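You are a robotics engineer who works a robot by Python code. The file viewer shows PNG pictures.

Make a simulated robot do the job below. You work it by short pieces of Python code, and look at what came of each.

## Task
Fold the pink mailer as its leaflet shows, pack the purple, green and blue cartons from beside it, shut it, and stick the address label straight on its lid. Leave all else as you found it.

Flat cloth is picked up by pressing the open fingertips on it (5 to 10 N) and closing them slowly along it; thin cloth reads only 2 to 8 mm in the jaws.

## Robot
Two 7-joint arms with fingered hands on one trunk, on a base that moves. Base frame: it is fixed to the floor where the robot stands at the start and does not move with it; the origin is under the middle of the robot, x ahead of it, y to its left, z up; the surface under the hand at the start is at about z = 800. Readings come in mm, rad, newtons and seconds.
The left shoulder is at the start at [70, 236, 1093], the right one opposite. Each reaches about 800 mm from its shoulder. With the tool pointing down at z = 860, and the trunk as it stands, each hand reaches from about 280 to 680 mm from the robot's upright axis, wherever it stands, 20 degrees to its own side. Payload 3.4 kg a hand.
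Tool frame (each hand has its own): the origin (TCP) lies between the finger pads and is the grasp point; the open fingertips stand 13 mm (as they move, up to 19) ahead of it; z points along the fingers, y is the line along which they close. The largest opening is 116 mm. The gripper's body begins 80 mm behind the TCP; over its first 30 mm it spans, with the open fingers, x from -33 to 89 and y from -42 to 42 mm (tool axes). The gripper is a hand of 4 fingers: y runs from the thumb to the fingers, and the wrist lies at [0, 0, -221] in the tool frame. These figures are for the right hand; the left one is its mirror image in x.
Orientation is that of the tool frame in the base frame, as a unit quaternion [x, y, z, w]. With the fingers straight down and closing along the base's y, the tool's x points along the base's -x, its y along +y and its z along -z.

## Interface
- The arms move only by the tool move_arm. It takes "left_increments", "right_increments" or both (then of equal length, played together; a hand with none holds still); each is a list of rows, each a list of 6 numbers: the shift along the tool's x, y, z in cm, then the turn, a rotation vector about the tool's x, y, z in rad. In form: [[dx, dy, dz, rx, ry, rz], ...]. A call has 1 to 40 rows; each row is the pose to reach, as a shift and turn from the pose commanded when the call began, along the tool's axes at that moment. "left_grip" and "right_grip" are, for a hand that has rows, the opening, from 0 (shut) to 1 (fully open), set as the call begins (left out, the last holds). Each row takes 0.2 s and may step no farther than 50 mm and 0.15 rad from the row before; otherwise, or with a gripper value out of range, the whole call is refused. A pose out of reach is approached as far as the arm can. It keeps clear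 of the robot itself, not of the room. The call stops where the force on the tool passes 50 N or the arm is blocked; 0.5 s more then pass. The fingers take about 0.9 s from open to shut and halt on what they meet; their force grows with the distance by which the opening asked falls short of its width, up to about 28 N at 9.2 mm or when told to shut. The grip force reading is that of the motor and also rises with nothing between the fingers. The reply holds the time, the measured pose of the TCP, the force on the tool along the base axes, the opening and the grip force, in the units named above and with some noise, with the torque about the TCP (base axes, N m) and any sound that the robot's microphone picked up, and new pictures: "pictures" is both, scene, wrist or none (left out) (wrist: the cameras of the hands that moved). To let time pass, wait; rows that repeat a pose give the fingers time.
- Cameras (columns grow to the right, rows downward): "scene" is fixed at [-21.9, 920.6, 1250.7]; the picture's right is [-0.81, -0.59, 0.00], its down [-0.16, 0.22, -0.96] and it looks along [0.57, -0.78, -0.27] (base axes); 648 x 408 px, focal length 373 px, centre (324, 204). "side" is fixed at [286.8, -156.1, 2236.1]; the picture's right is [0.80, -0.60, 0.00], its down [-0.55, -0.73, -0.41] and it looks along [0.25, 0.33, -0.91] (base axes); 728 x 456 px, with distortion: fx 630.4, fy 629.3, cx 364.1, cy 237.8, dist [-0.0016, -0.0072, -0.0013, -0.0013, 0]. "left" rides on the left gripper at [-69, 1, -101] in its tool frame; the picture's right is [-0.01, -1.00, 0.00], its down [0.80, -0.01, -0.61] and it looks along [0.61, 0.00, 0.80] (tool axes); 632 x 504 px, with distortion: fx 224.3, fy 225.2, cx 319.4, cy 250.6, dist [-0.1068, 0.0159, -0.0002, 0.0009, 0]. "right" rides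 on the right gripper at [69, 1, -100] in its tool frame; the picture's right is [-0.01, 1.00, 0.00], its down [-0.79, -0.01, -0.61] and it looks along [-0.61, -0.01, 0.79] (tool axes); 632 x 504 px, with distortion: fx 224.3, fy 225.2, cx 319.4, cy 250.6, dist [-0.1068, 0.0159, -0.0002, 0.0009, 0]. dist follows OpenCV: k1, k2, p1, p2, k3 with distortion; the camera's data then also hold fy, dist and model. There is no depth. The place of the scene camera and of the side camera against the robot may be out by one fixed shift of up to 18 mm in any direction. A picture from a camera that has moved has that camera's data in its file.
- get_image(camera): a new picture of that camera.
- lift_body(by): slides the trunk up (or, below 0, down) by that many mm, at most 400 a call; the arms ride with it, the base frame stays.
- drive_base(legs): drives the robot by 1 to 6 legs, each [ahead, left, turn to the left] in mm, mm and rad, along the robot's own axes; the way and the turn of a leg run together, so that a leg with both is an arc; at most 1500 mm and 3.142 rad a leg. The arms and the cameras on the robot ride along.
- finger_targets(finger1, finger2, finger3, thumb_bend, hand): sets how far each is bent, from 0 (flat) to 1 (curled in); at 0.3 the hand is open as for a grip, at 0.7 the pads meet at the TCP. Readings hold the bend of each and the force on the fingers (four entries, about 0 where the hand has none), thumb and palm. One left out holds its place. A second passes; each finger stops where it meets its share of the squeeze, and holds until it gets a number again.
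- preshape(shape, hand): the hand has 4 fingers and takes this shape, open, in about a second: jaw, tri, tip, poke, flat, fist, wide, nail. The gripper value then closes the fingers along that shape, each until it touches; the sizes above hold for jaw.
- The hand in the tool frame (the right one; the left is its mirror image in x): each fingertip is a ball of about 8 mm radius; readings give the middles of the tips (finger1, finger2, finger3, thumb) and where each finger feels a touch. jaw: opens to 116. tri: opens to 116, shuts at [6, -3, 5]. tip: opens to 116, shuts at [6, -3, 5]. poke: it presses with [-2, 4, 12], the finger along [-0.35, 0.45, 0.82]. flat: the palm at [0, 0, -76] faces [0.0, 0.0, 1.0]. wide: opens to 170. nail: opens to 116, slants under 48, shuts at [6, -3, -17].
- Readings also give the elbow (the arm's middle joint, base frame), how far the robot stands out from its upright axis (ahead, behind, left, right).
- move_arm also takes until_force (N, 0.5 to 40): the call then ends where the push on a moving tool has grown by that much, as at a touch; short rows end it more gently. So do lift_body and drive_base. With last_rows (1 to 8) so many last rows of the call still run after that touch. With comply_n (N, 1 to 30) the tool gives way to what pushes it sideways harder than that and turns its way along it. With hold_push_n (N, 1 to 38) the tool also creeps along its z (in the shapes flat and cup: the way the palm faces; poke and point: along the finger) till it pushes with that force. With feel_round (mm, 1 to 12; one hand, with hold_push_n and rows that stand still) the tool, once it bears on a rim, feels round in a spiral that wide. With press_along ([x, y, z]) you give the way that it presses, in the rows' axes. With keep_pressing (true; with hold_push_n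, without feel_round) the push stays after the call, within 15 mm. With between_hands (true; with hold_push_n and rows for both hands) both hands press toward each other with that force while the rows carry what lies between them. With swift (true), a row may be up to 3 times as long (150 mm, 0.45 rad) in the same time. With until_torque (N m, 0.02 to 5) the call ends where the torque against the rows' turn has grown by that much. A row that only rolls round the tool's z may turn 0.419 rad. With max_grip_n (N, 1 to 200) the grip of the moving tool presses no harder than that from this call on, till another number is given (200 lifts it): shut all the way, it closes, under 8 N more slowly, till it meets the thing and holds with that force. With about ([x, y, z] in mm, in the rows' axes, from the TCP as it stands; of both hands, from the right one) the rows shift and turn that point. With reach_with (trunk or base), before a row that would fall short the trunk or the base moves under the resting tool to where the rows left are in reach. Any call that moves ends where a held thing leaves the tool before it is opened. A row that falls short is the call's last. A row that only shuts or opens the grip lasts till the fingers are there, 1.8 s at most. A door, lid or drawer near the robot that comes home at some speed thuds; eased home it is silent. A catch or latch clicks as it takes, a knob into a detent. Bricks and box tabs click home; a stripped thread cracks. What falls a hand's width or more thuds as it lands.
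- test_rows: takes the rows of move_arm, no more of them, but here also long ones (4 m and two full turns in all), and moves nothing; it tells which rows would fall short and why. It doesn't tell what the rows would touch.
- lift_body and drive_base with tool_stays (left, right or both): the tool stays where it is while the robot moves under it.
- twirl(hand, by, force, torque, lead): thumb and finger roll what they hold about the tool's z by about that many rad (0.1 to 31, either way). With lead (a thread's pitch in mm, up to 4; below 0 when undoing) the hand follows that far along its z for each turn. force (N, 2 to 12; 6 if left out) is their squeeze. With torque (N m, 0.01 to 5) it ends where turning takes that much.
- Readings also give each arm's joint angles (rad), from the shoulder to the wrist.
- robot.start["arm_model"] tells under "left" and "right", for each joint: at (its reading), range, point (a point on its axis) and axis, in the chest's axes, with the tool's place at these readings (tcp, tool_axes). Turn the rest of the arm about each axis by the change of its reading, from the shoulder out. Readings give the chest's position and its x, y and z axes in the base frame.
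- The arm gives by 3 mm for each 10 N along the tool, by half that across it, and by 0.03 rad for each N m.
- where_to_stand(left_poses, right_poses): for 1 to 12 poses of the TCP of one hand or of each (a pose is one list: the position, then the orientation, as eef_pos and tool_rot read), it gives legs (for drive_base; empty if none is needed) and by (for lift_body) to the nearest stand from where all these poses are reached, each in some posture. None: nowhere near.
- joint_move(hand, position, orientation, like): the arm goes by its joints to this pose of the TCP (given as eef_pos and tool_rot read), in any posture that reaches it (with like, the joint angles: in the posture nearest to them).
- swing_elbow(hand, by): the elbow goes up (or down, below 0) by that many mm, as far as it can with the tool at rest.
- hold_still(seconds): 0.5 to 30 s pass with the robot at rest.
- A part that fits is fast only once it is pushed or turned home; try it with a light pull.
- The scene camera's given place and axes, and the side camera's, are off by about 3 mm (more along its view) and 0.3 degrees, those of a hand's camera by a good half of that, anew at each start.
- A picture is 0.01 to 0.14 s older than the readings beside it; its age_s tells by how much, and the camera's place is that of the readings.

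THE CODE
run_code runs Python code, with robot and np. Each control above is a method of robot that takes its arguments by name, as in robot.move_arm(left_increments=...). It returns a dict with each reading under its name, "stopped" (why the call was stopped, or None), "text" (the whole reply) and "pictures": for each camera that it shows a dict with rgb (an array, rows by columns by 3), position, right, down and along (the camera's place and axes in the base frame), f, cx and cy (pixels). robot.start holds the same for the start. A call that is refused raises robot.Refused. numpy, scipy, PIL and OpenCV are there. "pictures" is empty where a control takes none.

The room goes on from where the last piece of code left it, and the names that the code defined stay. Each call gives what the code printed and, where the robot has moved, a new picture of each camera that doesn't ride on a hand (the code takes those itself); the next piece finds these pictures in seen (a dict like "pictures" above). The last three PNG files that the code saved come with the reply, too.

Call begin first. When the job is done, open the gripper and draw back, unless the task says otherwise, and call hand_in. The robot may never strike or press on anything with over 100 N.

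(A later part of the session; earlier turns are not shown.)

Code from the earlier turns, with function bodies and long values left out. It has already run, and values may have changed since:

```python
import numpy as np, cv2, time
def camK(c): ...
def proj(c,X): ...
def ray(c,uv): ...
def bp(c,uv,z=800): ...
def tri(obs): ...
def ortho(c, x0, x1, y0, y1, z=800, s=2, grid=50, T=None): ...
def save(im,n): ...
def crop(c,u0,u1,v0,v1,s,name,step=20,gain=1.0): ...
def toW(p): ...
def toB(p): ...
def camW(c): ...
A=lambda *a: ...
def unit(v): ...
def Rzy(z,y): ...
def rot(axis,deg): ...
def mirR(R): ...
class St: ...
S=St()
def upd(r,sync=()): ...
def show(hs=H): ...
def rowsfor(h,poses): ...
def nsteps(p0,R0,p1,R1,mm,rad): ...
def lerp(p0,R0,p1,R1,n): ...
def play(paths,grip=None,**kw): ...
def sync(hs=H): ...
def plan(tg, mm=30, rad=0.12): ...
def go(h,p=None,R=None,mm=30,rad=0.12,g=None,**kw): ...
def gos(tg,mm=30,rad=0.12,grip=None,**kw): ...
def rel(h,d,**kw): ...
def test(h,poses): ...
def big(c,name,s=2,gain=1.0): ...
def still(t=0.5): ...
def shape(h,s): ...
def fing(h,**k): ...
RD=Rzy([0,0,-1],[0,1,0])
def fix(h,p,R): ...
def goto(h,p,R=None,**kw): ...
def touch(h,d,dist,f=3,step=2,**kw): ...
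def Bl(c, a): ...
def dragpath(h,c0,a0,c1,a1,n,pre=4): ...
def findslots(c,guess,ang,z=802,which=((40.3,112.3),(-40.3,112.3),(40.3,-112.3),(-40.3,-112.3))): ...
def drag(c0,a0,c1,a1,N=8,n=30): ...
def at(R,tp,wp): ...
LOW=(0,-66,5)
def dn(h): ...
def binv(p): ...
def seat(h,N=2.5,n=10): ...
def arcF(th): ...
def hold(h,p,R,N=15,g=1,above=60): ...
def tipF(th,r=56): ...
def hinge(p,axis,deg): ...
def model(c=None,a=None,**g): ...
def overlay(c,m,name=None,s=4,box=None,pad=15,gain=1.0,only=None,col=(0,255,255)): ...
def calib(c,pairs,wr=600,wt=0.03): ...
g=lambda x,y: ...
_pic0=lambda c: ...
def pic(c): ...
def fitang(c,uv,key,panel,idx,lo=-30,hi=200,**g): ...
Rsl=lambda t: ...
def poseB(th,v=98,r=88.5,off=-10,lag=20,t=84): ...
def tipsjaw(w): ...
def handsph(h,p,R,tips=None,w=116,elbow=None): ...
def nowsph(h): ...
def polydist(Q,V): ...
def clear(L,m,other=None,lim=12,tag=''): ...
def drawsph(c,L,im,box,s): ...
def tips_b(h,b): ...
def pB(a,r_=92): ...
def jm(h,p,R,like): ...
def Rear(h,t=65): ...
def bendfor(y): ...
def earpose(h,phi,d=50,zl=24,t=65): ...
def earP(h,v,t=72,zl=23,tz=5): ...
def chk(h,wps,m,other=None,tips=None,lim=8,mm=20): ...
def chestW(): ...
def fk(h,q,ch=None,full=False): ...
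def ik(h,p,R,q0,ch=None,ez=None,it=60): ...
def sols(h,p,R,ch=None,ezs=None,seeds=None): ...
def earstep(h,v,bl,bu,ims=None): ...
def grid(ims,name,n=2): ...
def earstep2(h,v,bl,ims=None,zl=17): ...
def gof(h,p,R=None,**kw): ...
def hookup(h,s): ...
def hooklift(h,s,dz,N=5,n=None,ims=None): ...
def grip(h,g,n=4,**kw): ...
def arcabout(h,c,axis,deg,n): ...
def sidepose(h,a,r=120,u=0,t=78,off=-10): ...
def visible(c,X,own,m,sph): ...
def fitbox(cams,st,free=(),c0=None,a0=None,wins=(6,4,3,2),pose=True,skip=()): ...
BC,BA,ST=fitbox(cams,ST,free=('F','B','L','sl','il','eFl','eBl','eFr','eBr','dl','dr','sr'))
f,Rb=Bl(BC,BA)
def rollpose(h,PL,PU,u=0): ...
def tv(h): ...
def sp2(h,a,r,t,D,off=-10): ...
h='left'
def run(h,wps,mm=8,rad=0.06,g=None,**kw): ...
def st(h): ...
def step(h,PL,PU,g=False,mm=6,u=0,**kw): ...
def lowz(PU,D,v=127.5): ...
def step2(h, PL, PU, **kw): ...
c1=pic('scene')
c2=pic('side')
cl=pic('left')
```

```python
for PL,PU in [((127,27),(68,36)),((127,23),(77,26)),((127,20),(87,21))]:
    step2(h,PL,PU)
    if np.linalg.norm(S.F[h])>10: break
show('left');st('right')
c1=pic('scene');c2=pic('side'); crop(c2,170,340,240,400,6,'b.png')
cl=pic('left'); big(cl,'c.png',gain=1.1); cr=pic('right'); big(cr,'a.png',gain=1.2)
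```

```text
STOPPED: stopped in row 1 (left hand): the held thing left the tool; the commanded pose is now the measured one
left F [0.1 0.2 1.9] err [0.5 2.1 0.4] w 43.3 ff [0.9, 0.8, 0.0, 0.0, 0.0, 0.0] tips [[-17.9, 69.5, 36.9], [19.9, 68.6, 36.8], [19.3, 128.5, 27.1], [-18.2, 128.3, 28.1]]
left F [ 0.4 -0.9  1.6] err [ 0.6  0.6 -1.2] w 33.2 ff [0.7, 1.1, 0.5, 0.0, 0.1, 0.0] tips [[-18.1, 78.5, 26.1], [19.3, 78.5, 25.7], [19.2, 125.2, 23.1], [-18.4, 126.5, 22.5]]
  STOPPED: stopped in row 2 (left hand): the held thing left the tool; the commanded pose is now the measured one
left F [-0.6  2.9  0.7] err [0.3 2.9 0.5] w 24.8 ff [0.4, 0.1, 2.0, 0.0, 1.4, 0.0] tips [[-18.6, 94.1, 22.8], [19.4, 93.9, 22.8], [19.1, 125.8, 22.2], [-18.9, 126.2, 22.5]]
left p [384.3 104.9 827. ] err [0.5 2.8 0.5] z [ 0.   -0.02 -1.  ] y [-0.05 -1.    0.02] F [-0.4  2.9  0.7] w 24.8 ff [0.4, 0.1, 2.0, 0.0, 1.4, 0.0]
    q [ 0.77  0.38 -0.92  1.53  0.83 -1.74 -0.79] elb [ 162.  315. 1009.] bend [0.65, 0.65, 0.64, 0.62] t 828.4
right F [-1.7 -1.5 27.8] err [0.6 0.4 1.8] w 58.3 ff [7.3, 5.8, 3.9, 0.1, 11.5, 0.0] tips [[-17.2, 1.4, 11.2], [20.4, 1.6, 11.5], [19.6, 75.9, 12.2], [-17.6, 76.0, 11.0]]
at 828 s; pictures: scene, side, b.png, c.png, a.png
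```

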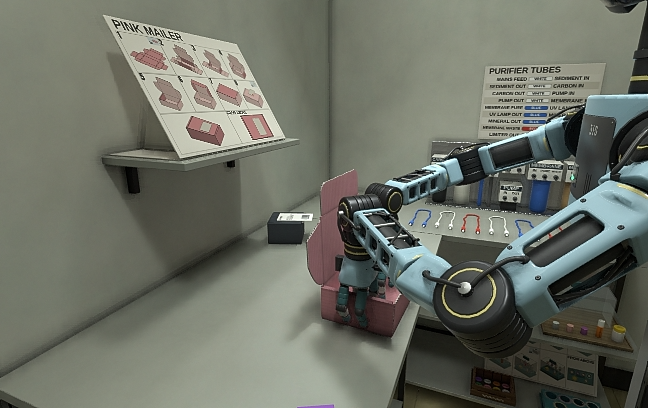

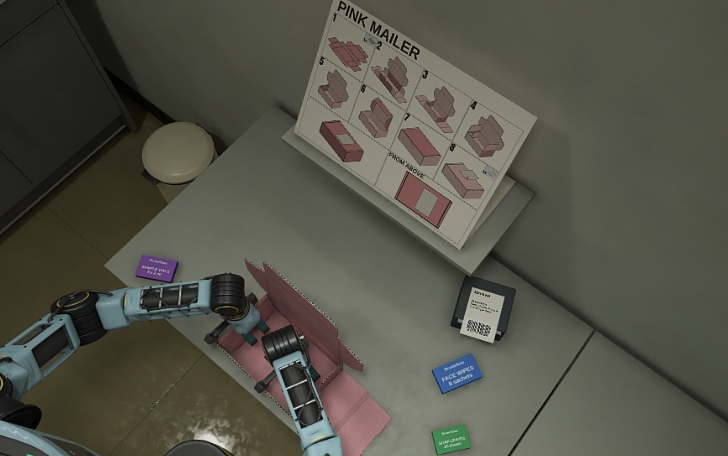

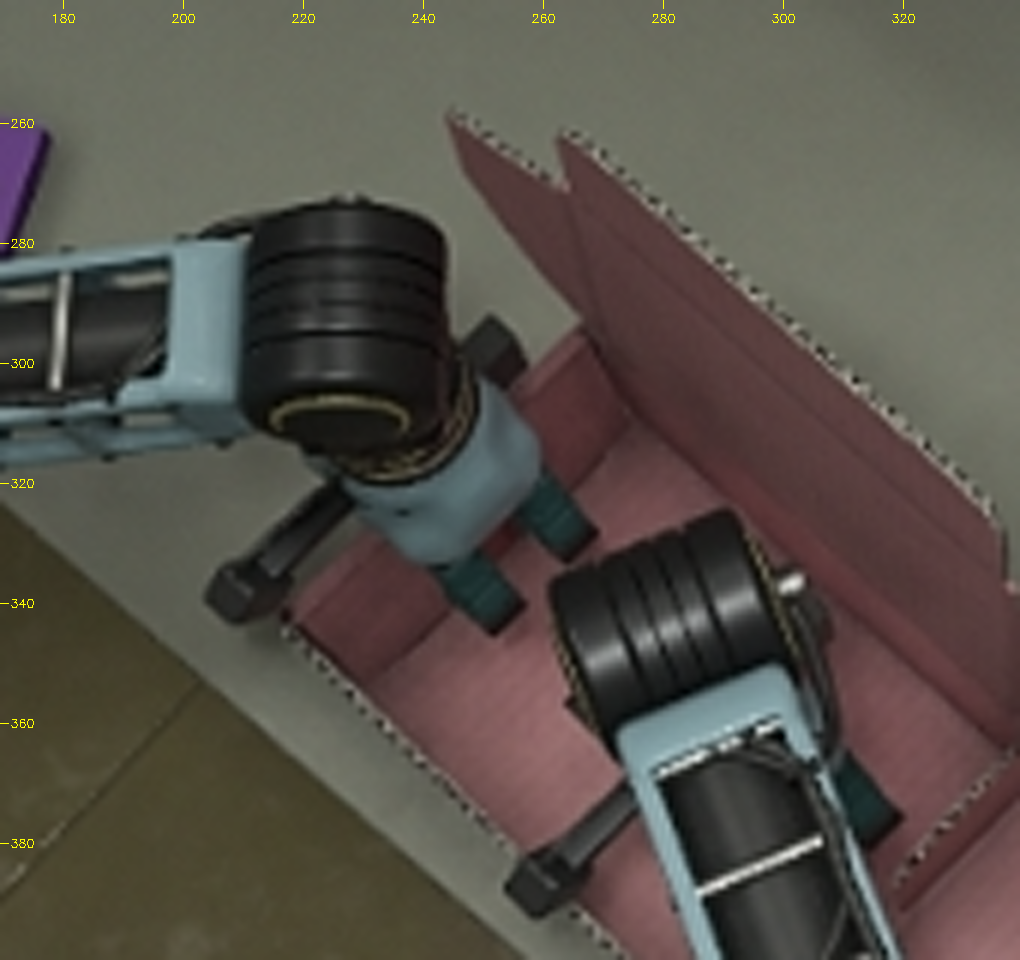

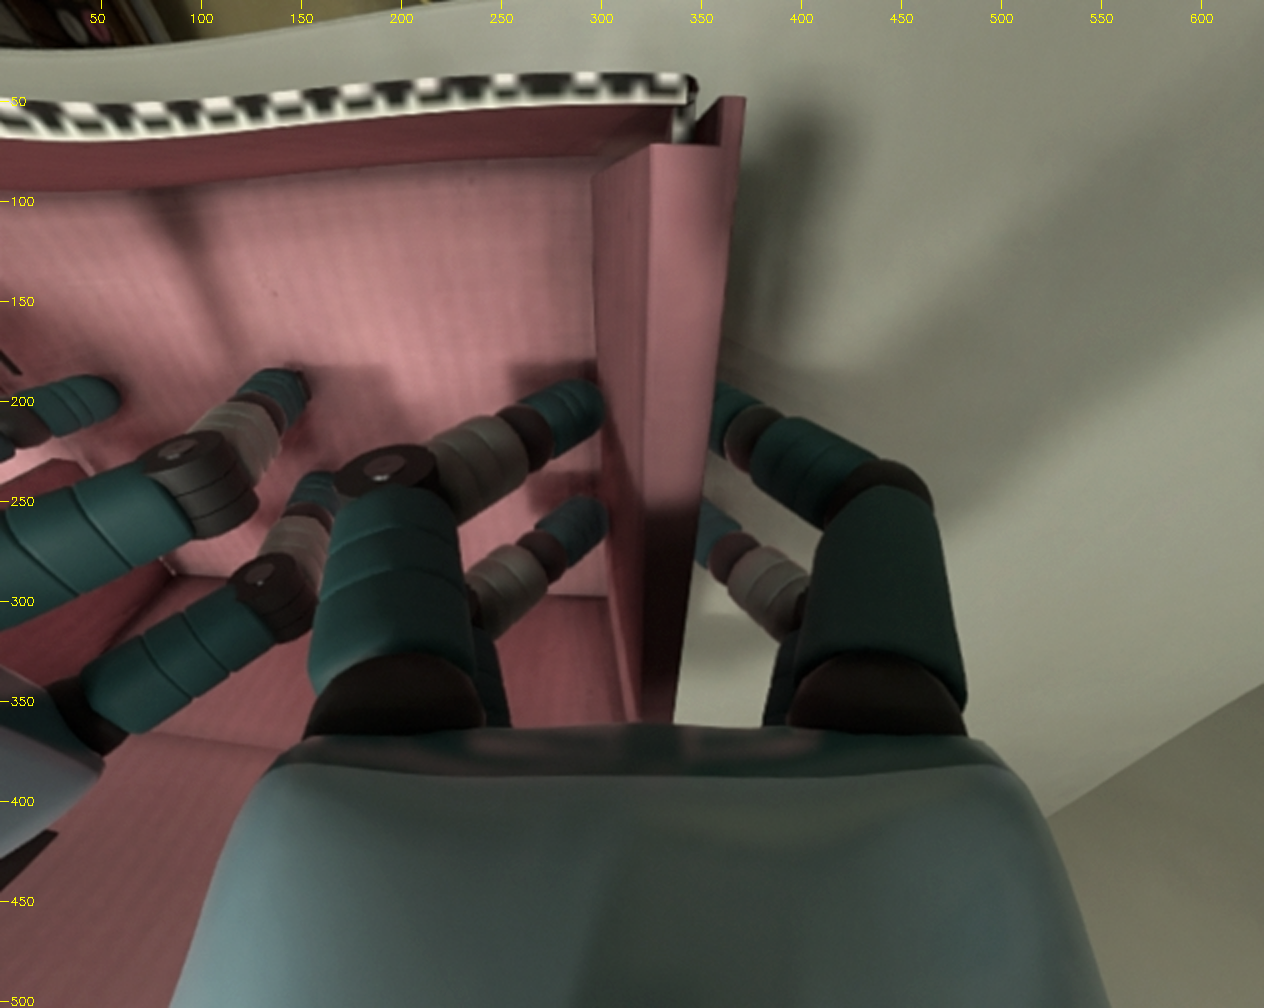

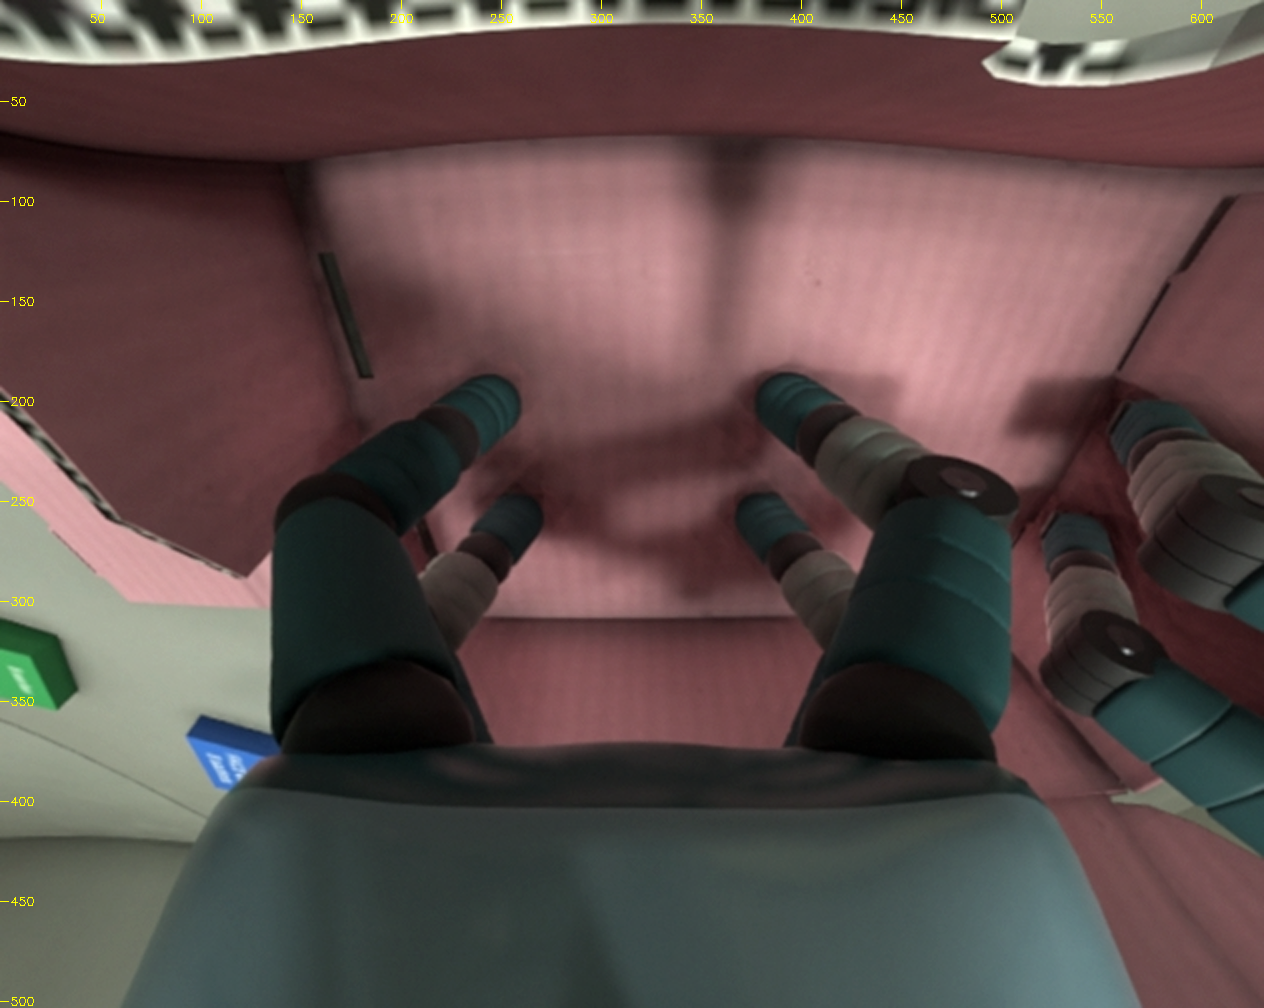

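```python
p,R,g_,t=rollpose(h,(128,20),(97,20)); run(h,[(p,R)],mm=3); st(h)
r=grip(h,0.0,6,max_grip_n=14); st(h); print([l for l in r['text'].split('\n') if 'left_' not in l and 'right_' not in l]); st('right')
cl=pic('left'); big(cl,'c.png',gain=1.1); cr=pic('right'); crop(cr,460,632,60,300,5,'a.png',gain=1.4)
```

```text
left F [ 0.4 -1.7  1.5] err [ 0.6 -2.7  1.4] w 20.9 ff [0.9, 0.8, 0.0, 0.0, 0.0, 0.0] tips [[-18.4, 91.8, 22.6], [19.5, 91.9, 22.4], [19.4, 125.7, 23.0], [-17.6, 126.5, 22.9]]
left F [0.4 6.5 0.2] err [-0.5  3.2 -0.7] w 12.5 ff [7.2, 7.2, 10.5, 0.0, 10.7, 0.1] tips [[-19.2, 104.4, 22.6], [18.8, 104.2, 21.3], [18.3, 124.8, 20.7], [-19.8, 124.9, 21.9]]
['time: 830.9', "left joints allow a turn about the tool's z of: [2.269, -3.84]", 'trunk travel left (down, up): [-695.0, 245.0]', 'robot x, y, heading: [-127.7, 114.8, 0.242]', 'stands out: [534.0, 263.0, 395.0, 364.0]', 'chest position: [-131.6, 117.7, 1188.2]', 'chest axes: [[0.9719, 0.2353, -0.0001], [-0.2353, 0.9719, -0.0015], [-0.0003, 0.0015, 1.0]]']
right F [-0.6 -0.9 27.2] err [0.8 0.  0.4] w 58.7 ff [8.2, 5.8, 5.0, 0.0, 8.5, 0.0] tips [[-16.9, 1.0, 9.4], [20.1, 3.2, 10.2], [20.1, 75.5, 11.7], [-17.5, 76.3, 9.8]]
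at 831 s; pictures: scene, side, c.png, a.png
```

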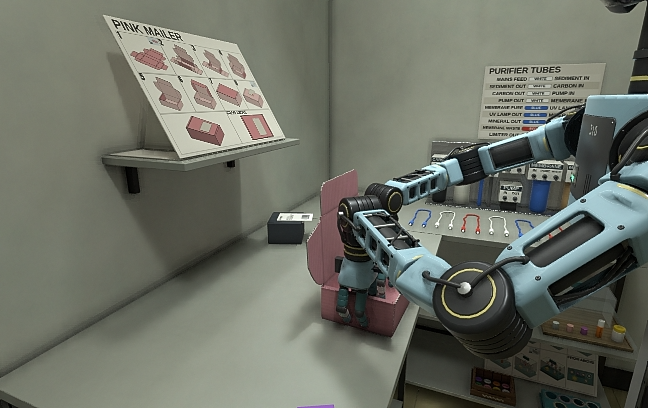

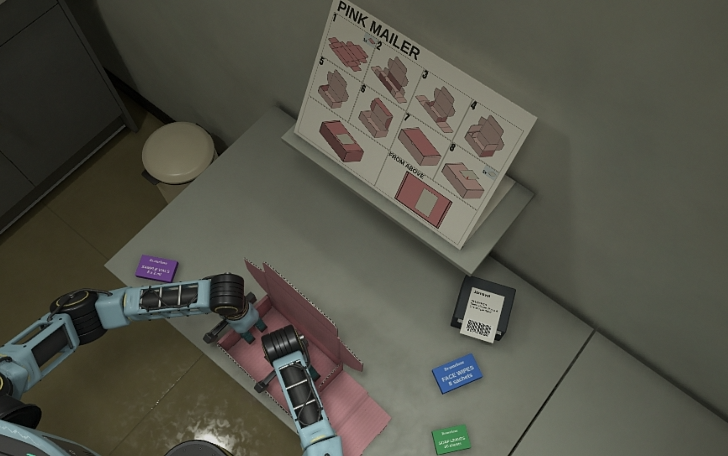

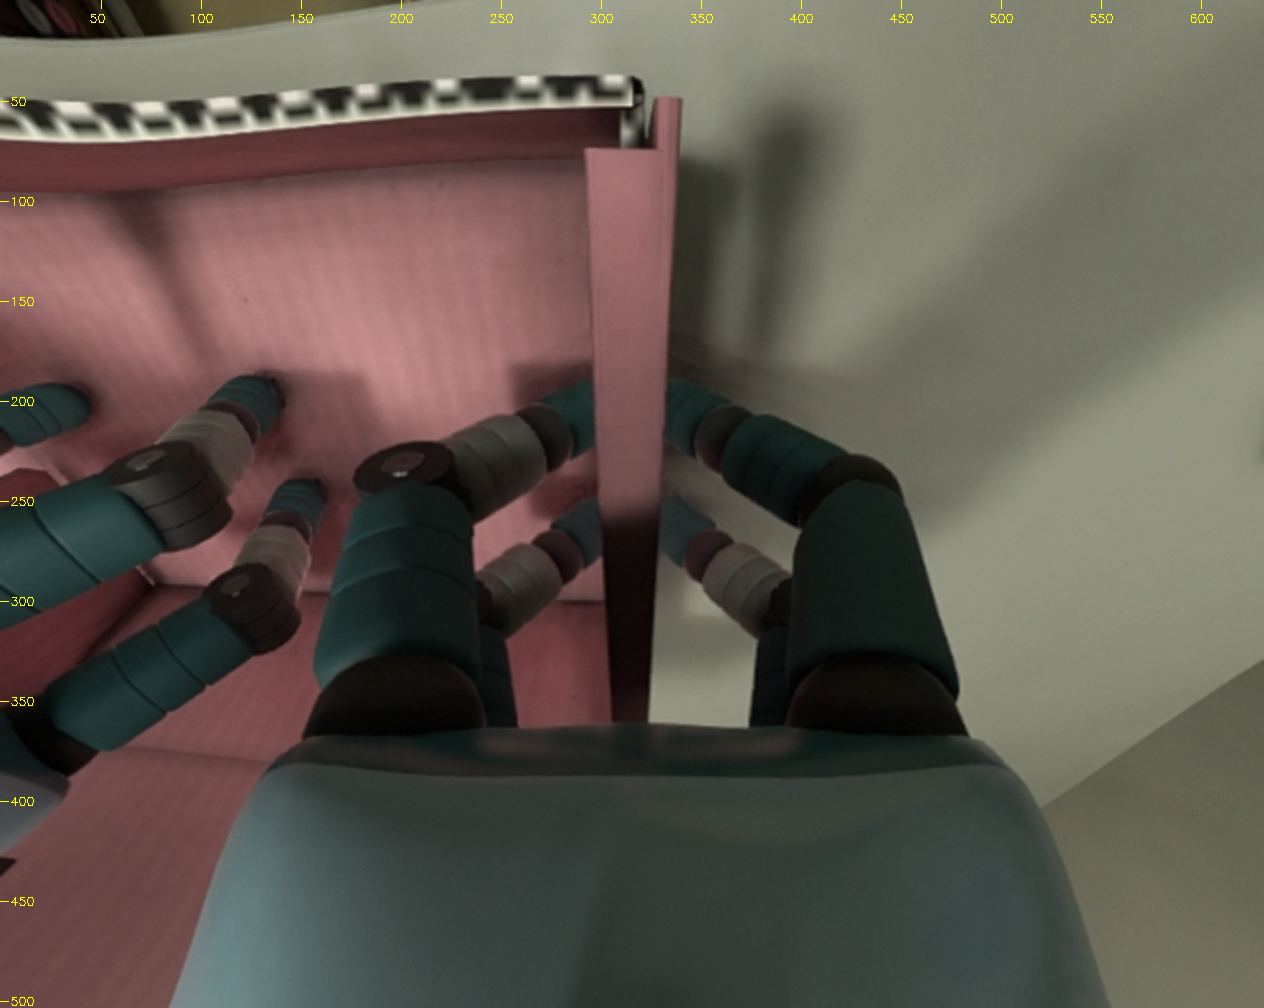

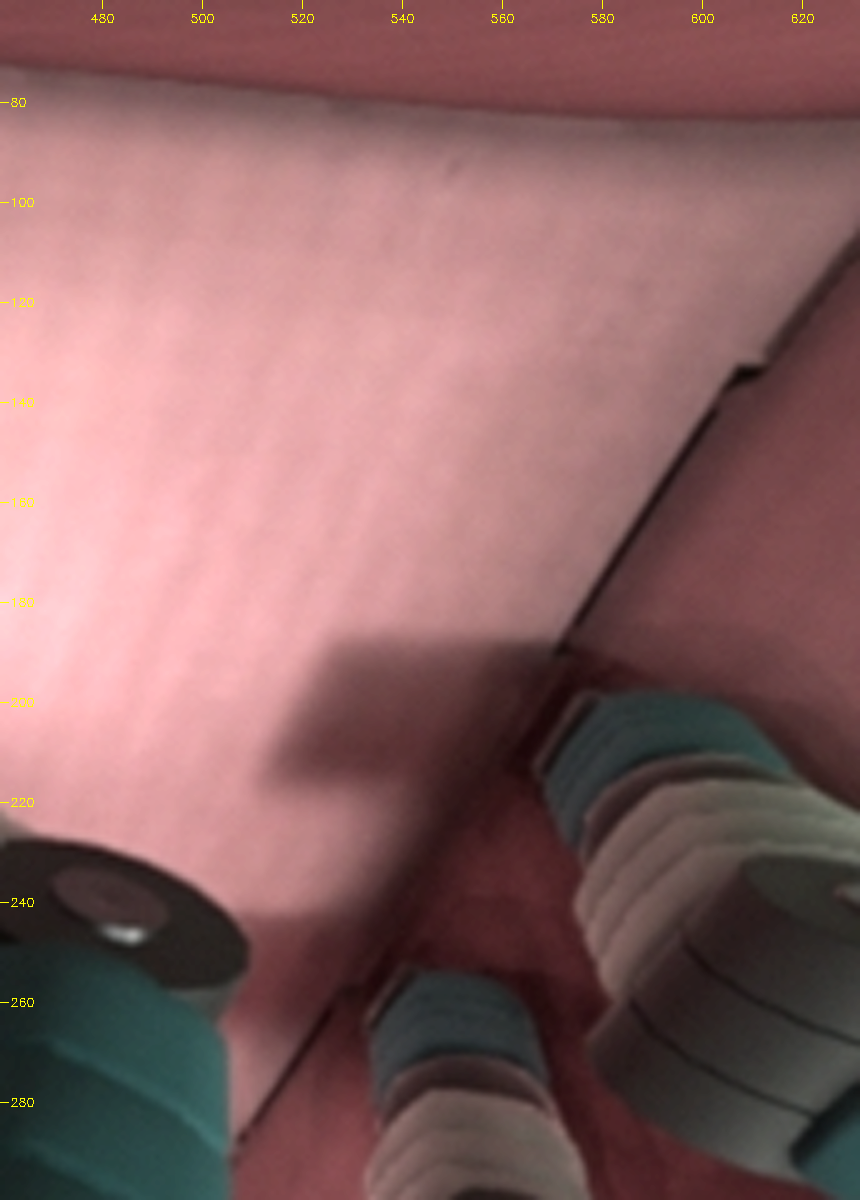

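```python
def extra(r): print([l for l in r['text'].split('\n') if not l.startswith(('left','right','chest','trunk','stands','robot x'))], [k for k in r if not k.startswith(('left','right'))])
r=rel(h,Rb@A(0,3.5,0),mm=2); st(h); extra(r)
r=grip(h,0.0,6,max_grip_n=200); st(h); extra(r); st('right')
cr=pic('right'); crop(cr,460,632,60,300,5,'a.png',gain=1.4)
```

```text
left F [ 0.5  2.  -0.3] err [ 0.3  0.3 -1.6] w 12.3 ff [9.0, 9.0, 9.9, 0.0, 9.9, 0.0] tips [[-19.1, 104.8, 20.1], [19.3, 103.5, 21.3], [19.1, 125.3, 19.8], [-19.0, 125.5, 20.9]]
['time: 831.9'] ['stopped', 'text', 'time', 'trunk travel left (down, up)', 'robot x, y, heading', 'stands out', 'chest position', 'chest axes', 'pictures']
left F [-1.5  0.9  0.3] err [ 0.3  0.4 -1.9] w 12.0 ff [21.4, 20.6, 22.1, 0.1, 21.7, 0.0] tips [[-19.2, 105.4, 21.3], [19.3, 105.1, 20.7], [19.4, 124.2, 20.3], [-18.9, 124.5, 21.5]]
['time: 833.5'] ['stopped', 'text', 'time', 'trunk travel left (down, up)', 'robot x, y, heading', 'stands out', 'chest position', 'chest axes', 'pictures']
right F [-0.4 -1.5 28.4] err [-0.1  0.2  0.3] w 58.5 ff [8.3, 5.1, 2.7, 0.0, 12.3, 0.0] tips [[-18.8, 2.3, 10.2], [19.3, 1.1, 9.9], [19.2, 75.5, 11.3], [-18.4, 75.2, 10.1]]
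at 834 s; pictures: scene, side, a.png
```

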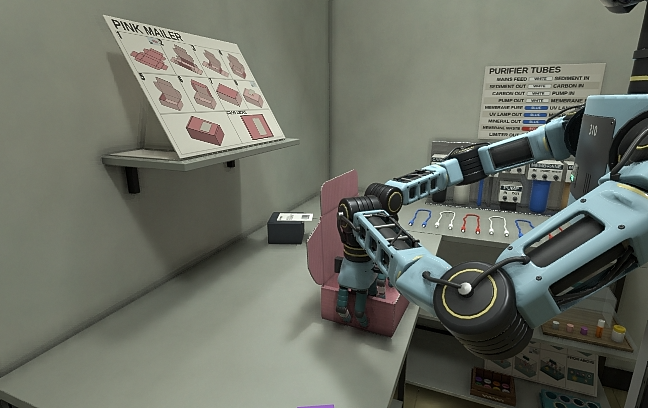

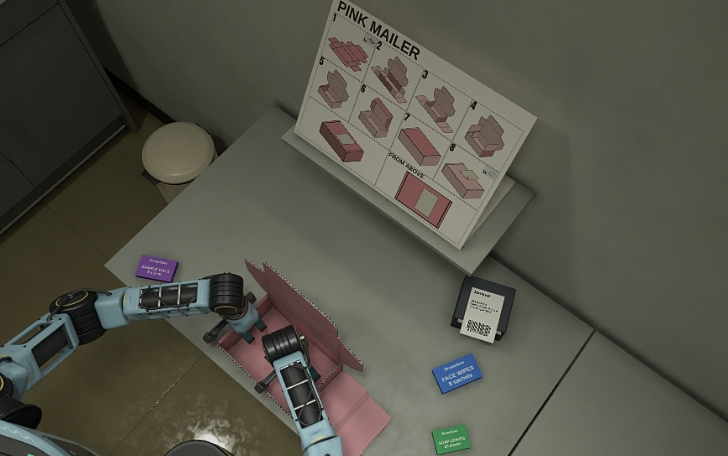

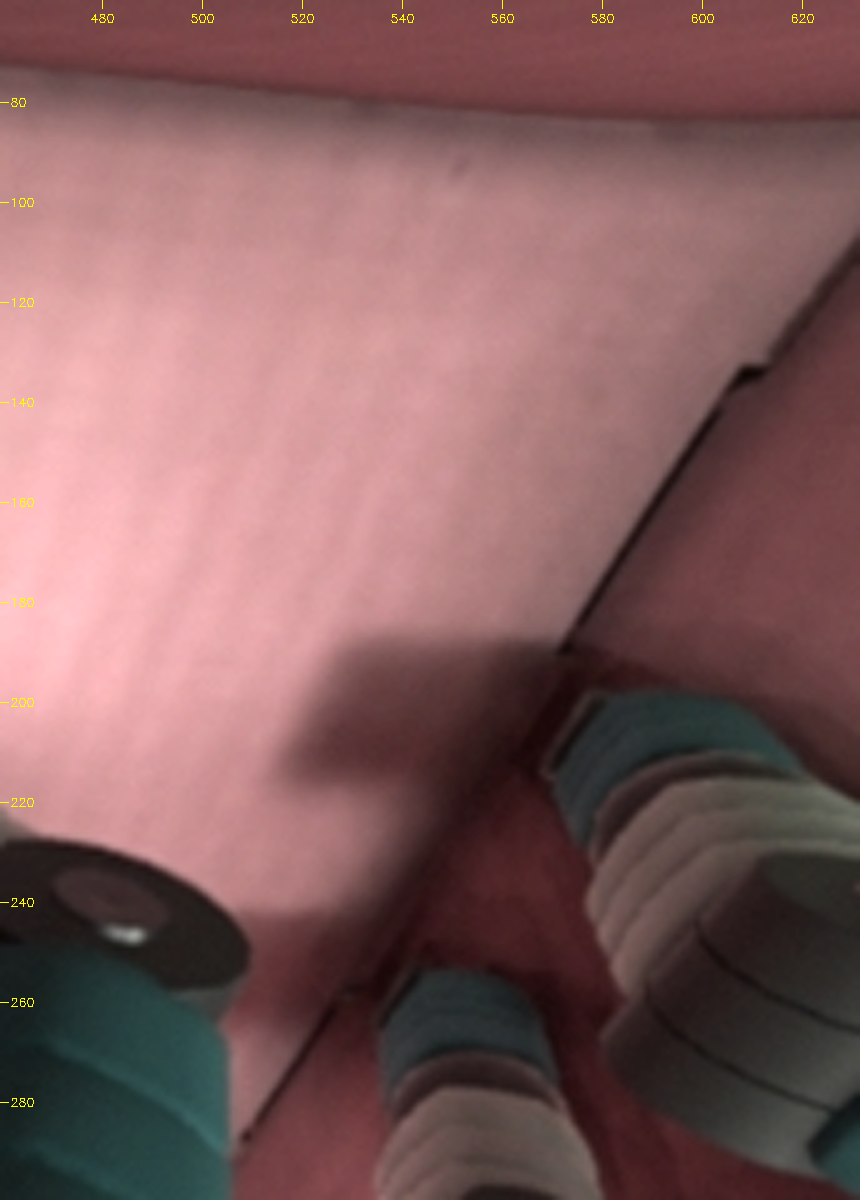

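```python
r=grip(h,0.2,3); st(h); extra(r)
r=grip(h,0.35,3); st(h); extra(r)
cr=pic('right'); crop(cr,460,632,60,300,5,'a.png',gain=1.4); cl=pic('left'); big(cl,'c.png',gain=1.1)
```

```text
!! heard: click, click
left F [ 0.4 -0.6  0.1] err [-0.7  0.9  0.6] w 23.6 ff [0.1, 0.1, 0.0, 0.0, 0.2, 0.1] tips [[-19.7, 97.7, 21.8], [18.4, 98.7, 21.2], [18.3, 135.9, 20.8], [-20.0, 136.6, 21.8]]
['time: 836.0', 'heard: click, click'] ['stopped', 'text', 'time', 'trunk travel left (down, up)', 'robot x, y, heading', 'stands out', 'chest position', 'chest axes', 'heard', 'pictures']
left F [-0.6  0.2 -0.2] err [-0.7  0.8  0.7] w 41.1 ff [0.0, 0.0, 0.1, 0.0, 0.0, 0.0] tips [[-20.1, 88.6, 21.6], [18.2, 88.8, 21.2], [17.7, 145.0, 21.1], [-19.5, 145.4, 20.5]]
['time: 837.3'] ['stopped', 'text', 'time', 'trunk travel left (down, up)', 'robot x, y, heading', 'stands out', 'chest position', 'chest axes', 'pictures']
at 837 s; pictures: scene, side, a.png, c.png
```

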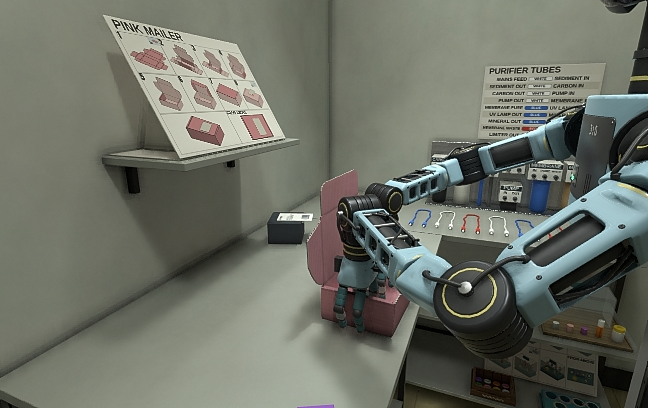

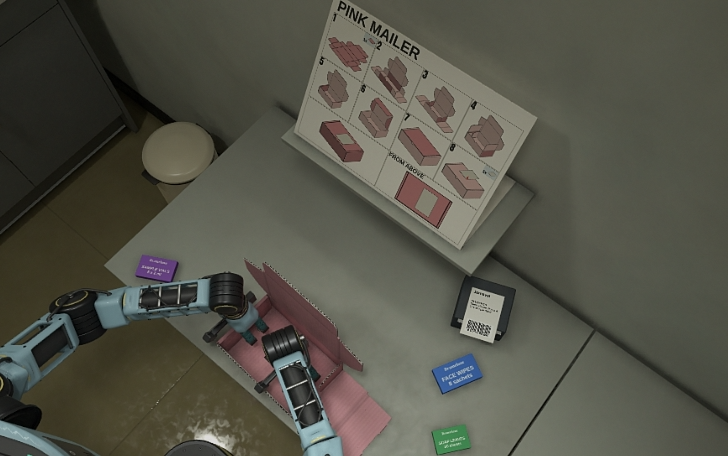

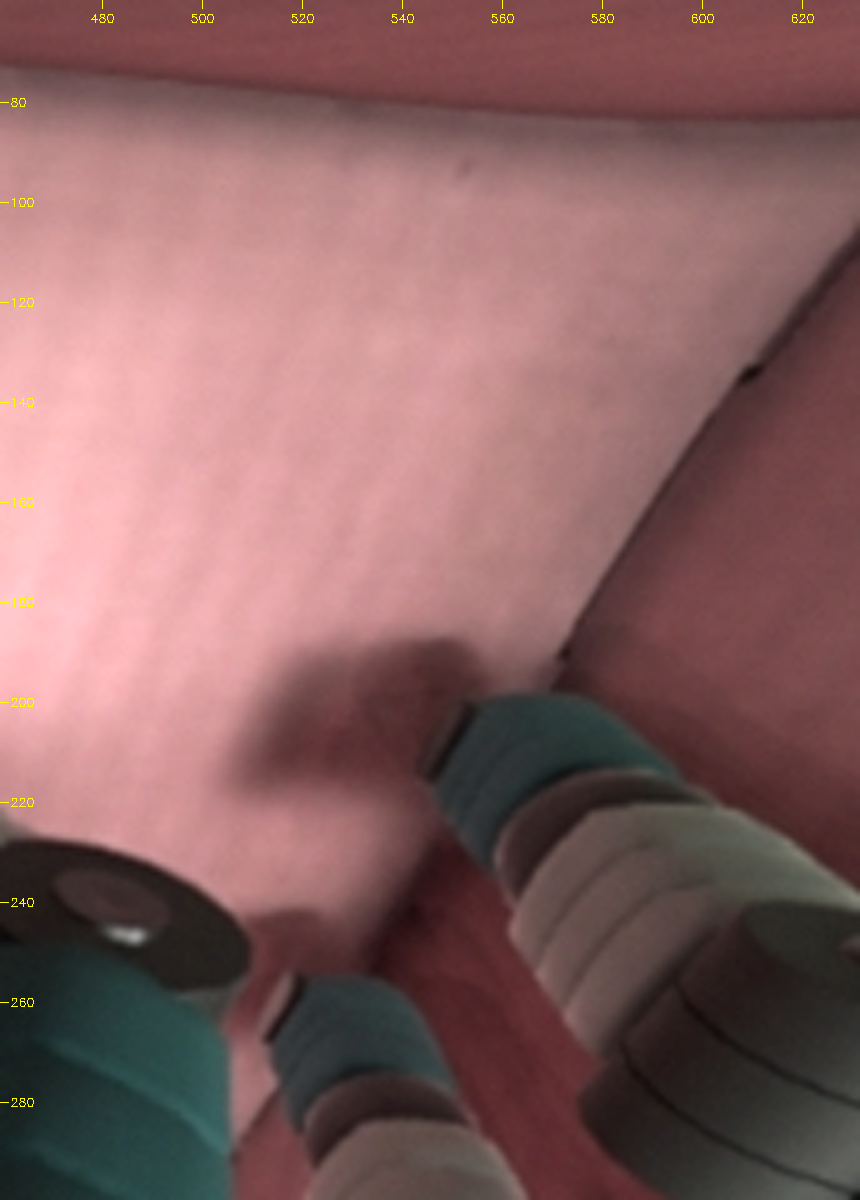

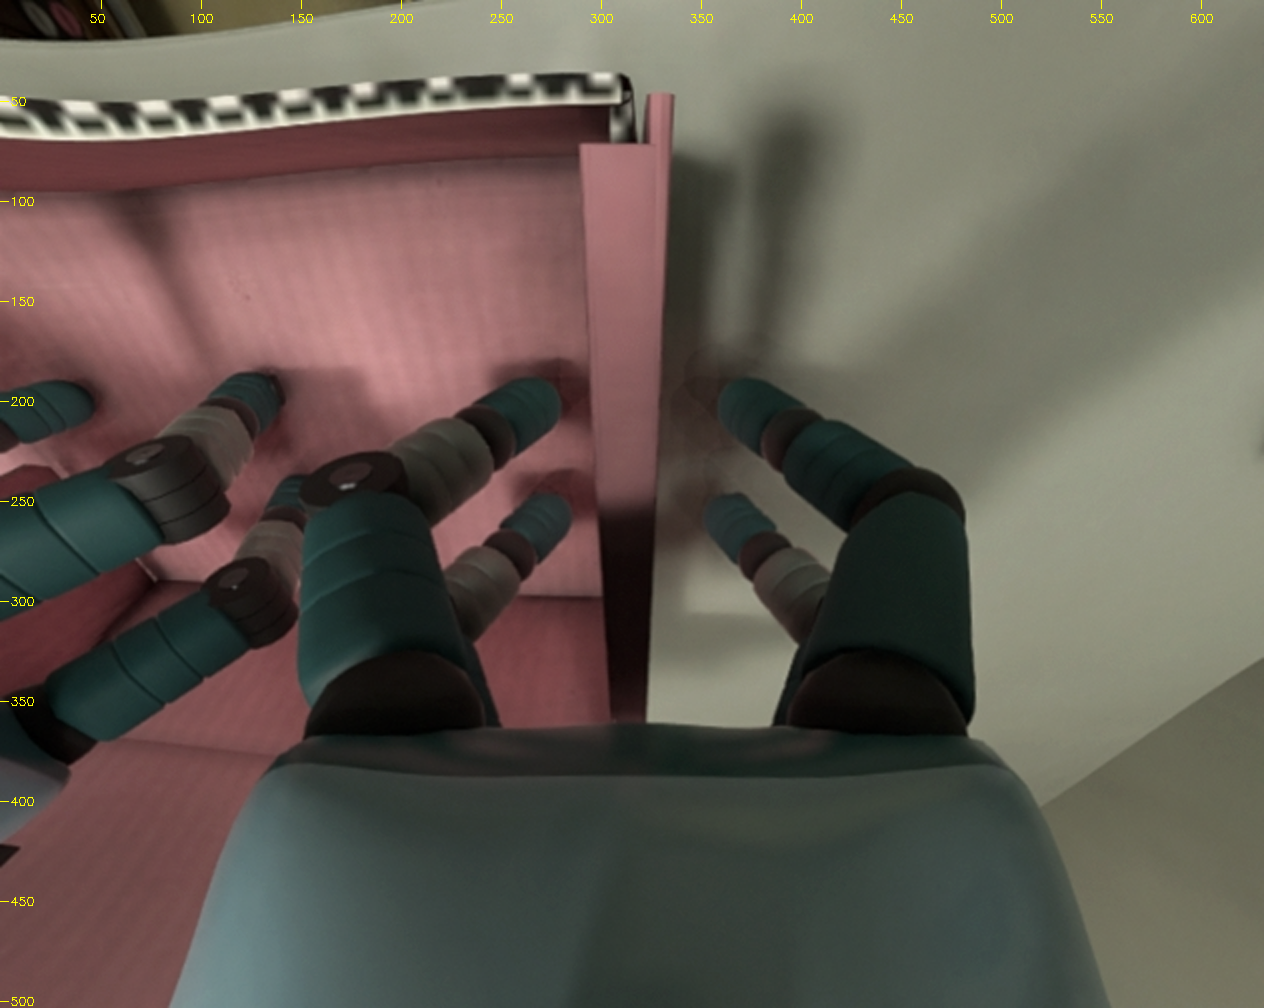

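```python
ST.update(sl=90,pl=90,il=91.5,eFl=90,eBl=90,F=90,B=90,eFr=92,eBr=93)
h='right'
gof(h,S.p[h]+A(0,0,40),mm=15); gof(h,f(-10,-45,960),mm=25); show(h)
gof(h,f(-38,-300,990),g=1); show(h)
c1=pic('scene');c2=pic('side');cr=pic('right')
BC,BA,ST=fitbox([c1,c2],ST,free=('F','B','L','sr','dl','dr')); f,Rb=Bl(BC,BA)
m=model(**ST); overlay(c2,m,'b.png',4,pad=30); big(cr,'a.png')
print(robot.start['arm_model']['right'])
```

```text
OFF right [  0.5  -1.7 -12. ]
  OFF right [ -0.4  -4.4 -10.9]
right p [365.8 -53.8 949.1] err [ -0.4  -4.4 -10.9] z [ 0. -0. -1.] y [ 0.05  1.   -0.  ] F [-0.8 -0.7  0.1] w 57.8 ff [0.0, 0.0, 0.0, 0.0, 0.1, 0.0]
    q [ 1.33  0.42 -1.34  1.66  1.35 -1.71 -0.32] elb [ 224. -322. 1133.] bend [0.5, 0.5, 0.5, 0.5] t 839.9
  OFF right [ -3.   -1.5 -12.9]
right p [ 322.4 -304.2  977.1] err [ -3.   -1.5 -12.9] z [ 0.  0. -1.] y [0.05 1.   0.  ] F [-0.1 -0.7  0.1] w 115.6 ff [0.0, 0.0, 0.0, 0.1, 0.0, 0.0]
    q [ 1.22  1.25 -1.15  2.02  1.51 -1.7  -0.77] elb [  79. -487. 1165.] bend [0.3, 0.3, 0.3, 0.3] t 843.1
fit [380.92  -4.63  -2.82] {'F': 88.5, 'B': 97.9, 'L': -13.9, 'sr': 0.1, 'dl': -6.5, 'dr': -8.8} n [271, 627] med 0.67
{'at': [1.65981, 0.11606, -1.0849, 0.91455, 1.32348, -2.01376, -0.80704], 'range': [[-1.15192, 2.96706], [-0.40143, 2.56563], [-2.56563, 2.56563], [0.03491, 2.51327], [-2.86234, 2.86234], [-2.00713, 2.00713], [-3.00197, 3.00197]], 'point': [[66.7, -170.5, 0.1], [66.7, -237.4, 0.0], [147.8, -246.9, 7.5], [338.9, -243.9, 38.6], [423.5, -201.3, 74.3], [557.7, -72.3, 163.6], [558.0, -72.3, 108.6]], 'axis': [[0.0, -1.0, -0.0012], [0.092, 0.0012, -0.9958], [0.9891, -0.1159, 0.0912], [-0.1351, -0.4649, 0.875], [0.6502, 0.6247, 0.4324], [0.6918, -0.7221, 0.0029], [0.005, 0.0008, -1.0]], 'slides': [False, False, False, False, False, False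, False], 'tcp': [558.8, -72.2, -57.9], 'tool_axes': [[-1.0, -0.0002, -0.005], [-0.0002, 1.0, 0.0008], [0.005, 0.0008, -1.0]]}
at 843 s; pictures: scene, side, b.png, a.png
```

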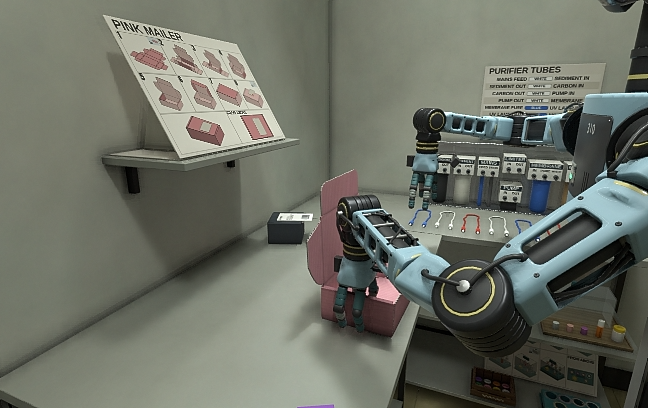

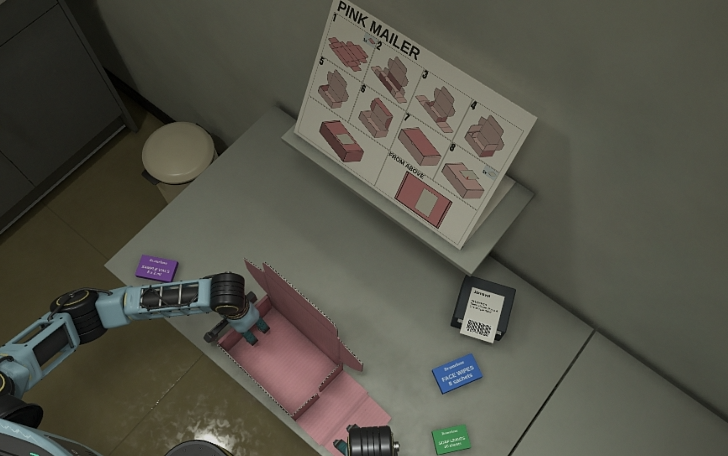

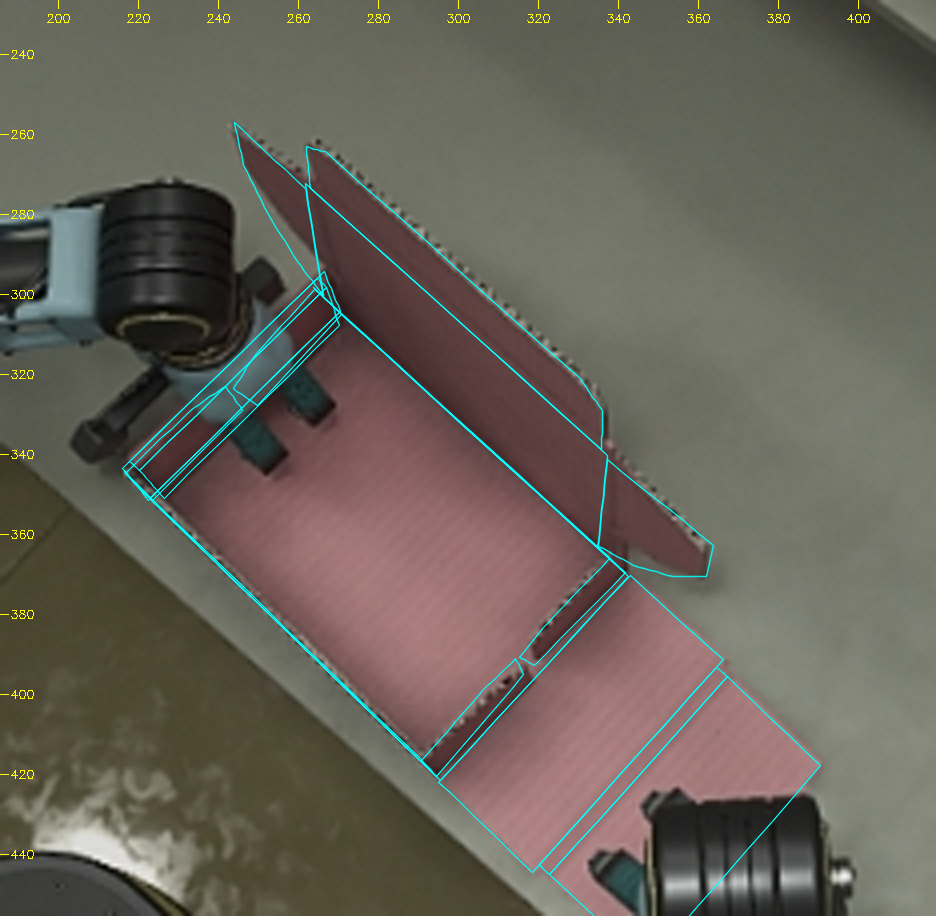

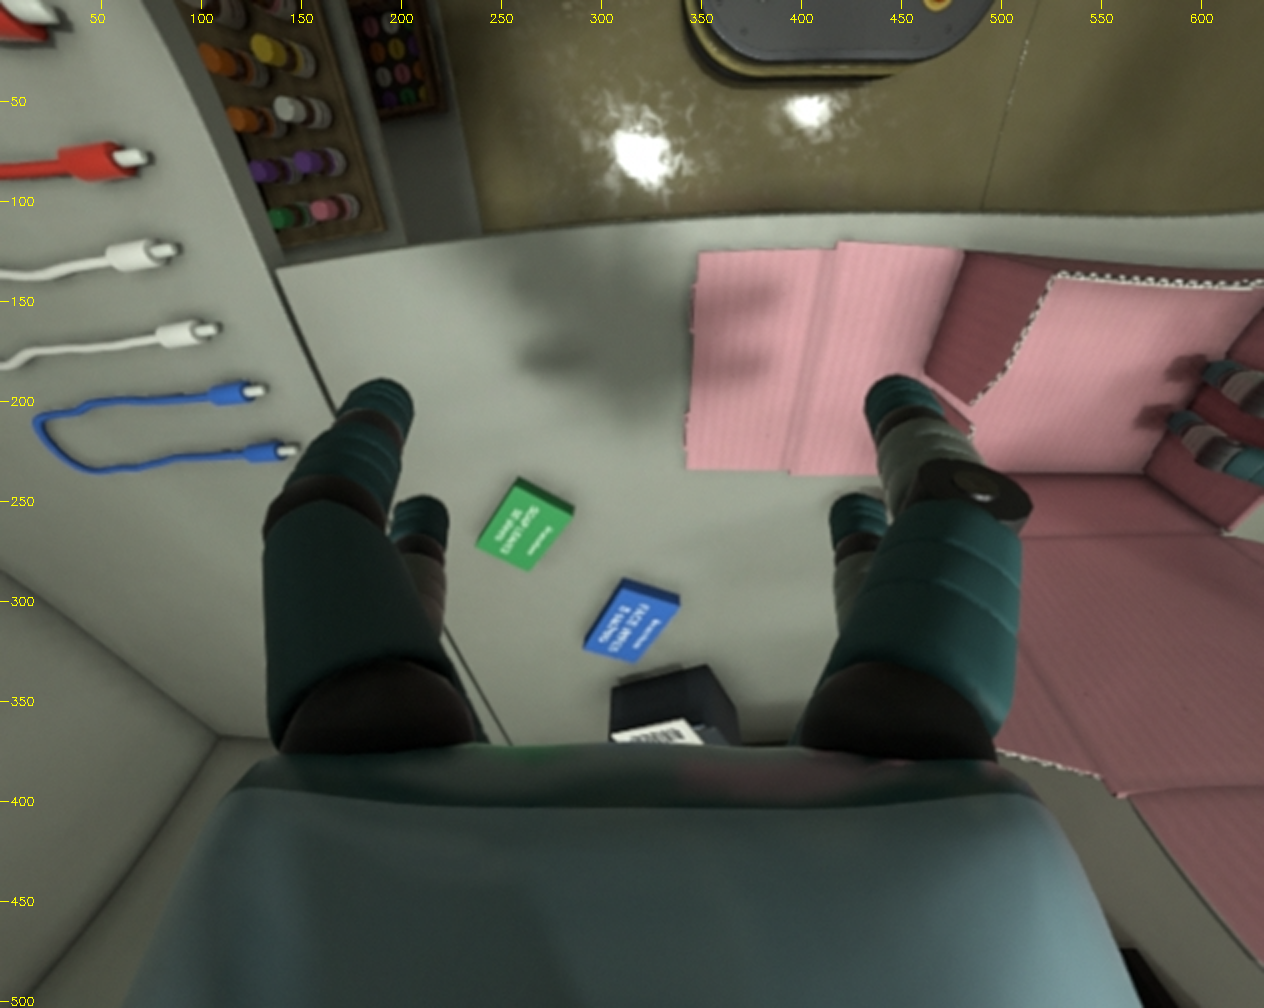

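```python
sync('right')
ST.update(B=88.6,L=-2,dl=-1.5,dr=-2,F=89.5,sr=1)
BC,BA,ST=fitbox([c1,c2,cr],ST,free=(),c0=A(378.4,-4.9),a0=-2.9); f,Rb=Bl(BC,BA); m=model(**ST)
Rsr=lambda t: Rb@rot([1,0,0],t)@RD
upd(robot.swing_elbow(hand='right',by=-130)); show('right')
wps=[(f(-38,-290,985),Rsr(40)),(at(Rsr(78),LOW,f(-38,-300,880)),Rsr(78)),(at(Rsr(78),LOW,f(-38,-290,812)),Rsr(78)),(at(Rsr(78),LOW,f(-38,-243,812)),Rsr(78))]
test('right',wps)
print(sols('right',*wps[2]) if 0 else '')
```

```text
fit [378.99  -6.06  -3.15] {} n [326, 624, 341] med 0.87
right p [ 323.  -305.3  978.3] err [ 0.6 -1.2  1.2] z [ 0.  0. -1.] y [0.06 1.   0.  ] F [ 1.   0.6 -0.4] w 115.6 ff [0.0, 0.0, 0.0, 0.1, 0.0, 0.0]
    q [ 0.65  1.   -0.44  2.02  1.26 -2.01 -0.84] elb [  84. -460. 1078.] bend [0.3, 0.3, 0.3, 0.3] t 844.5
every row is in reach
right fingertips at the last pose, as now bent (base frame): [[321.0, 0.0, 942.0], [359.0, 6.0, 942.0], [364.0, -19.0, 813.0], [326.0, -26.0, 813.0]]
at 844 s; pictures: scene, side
```

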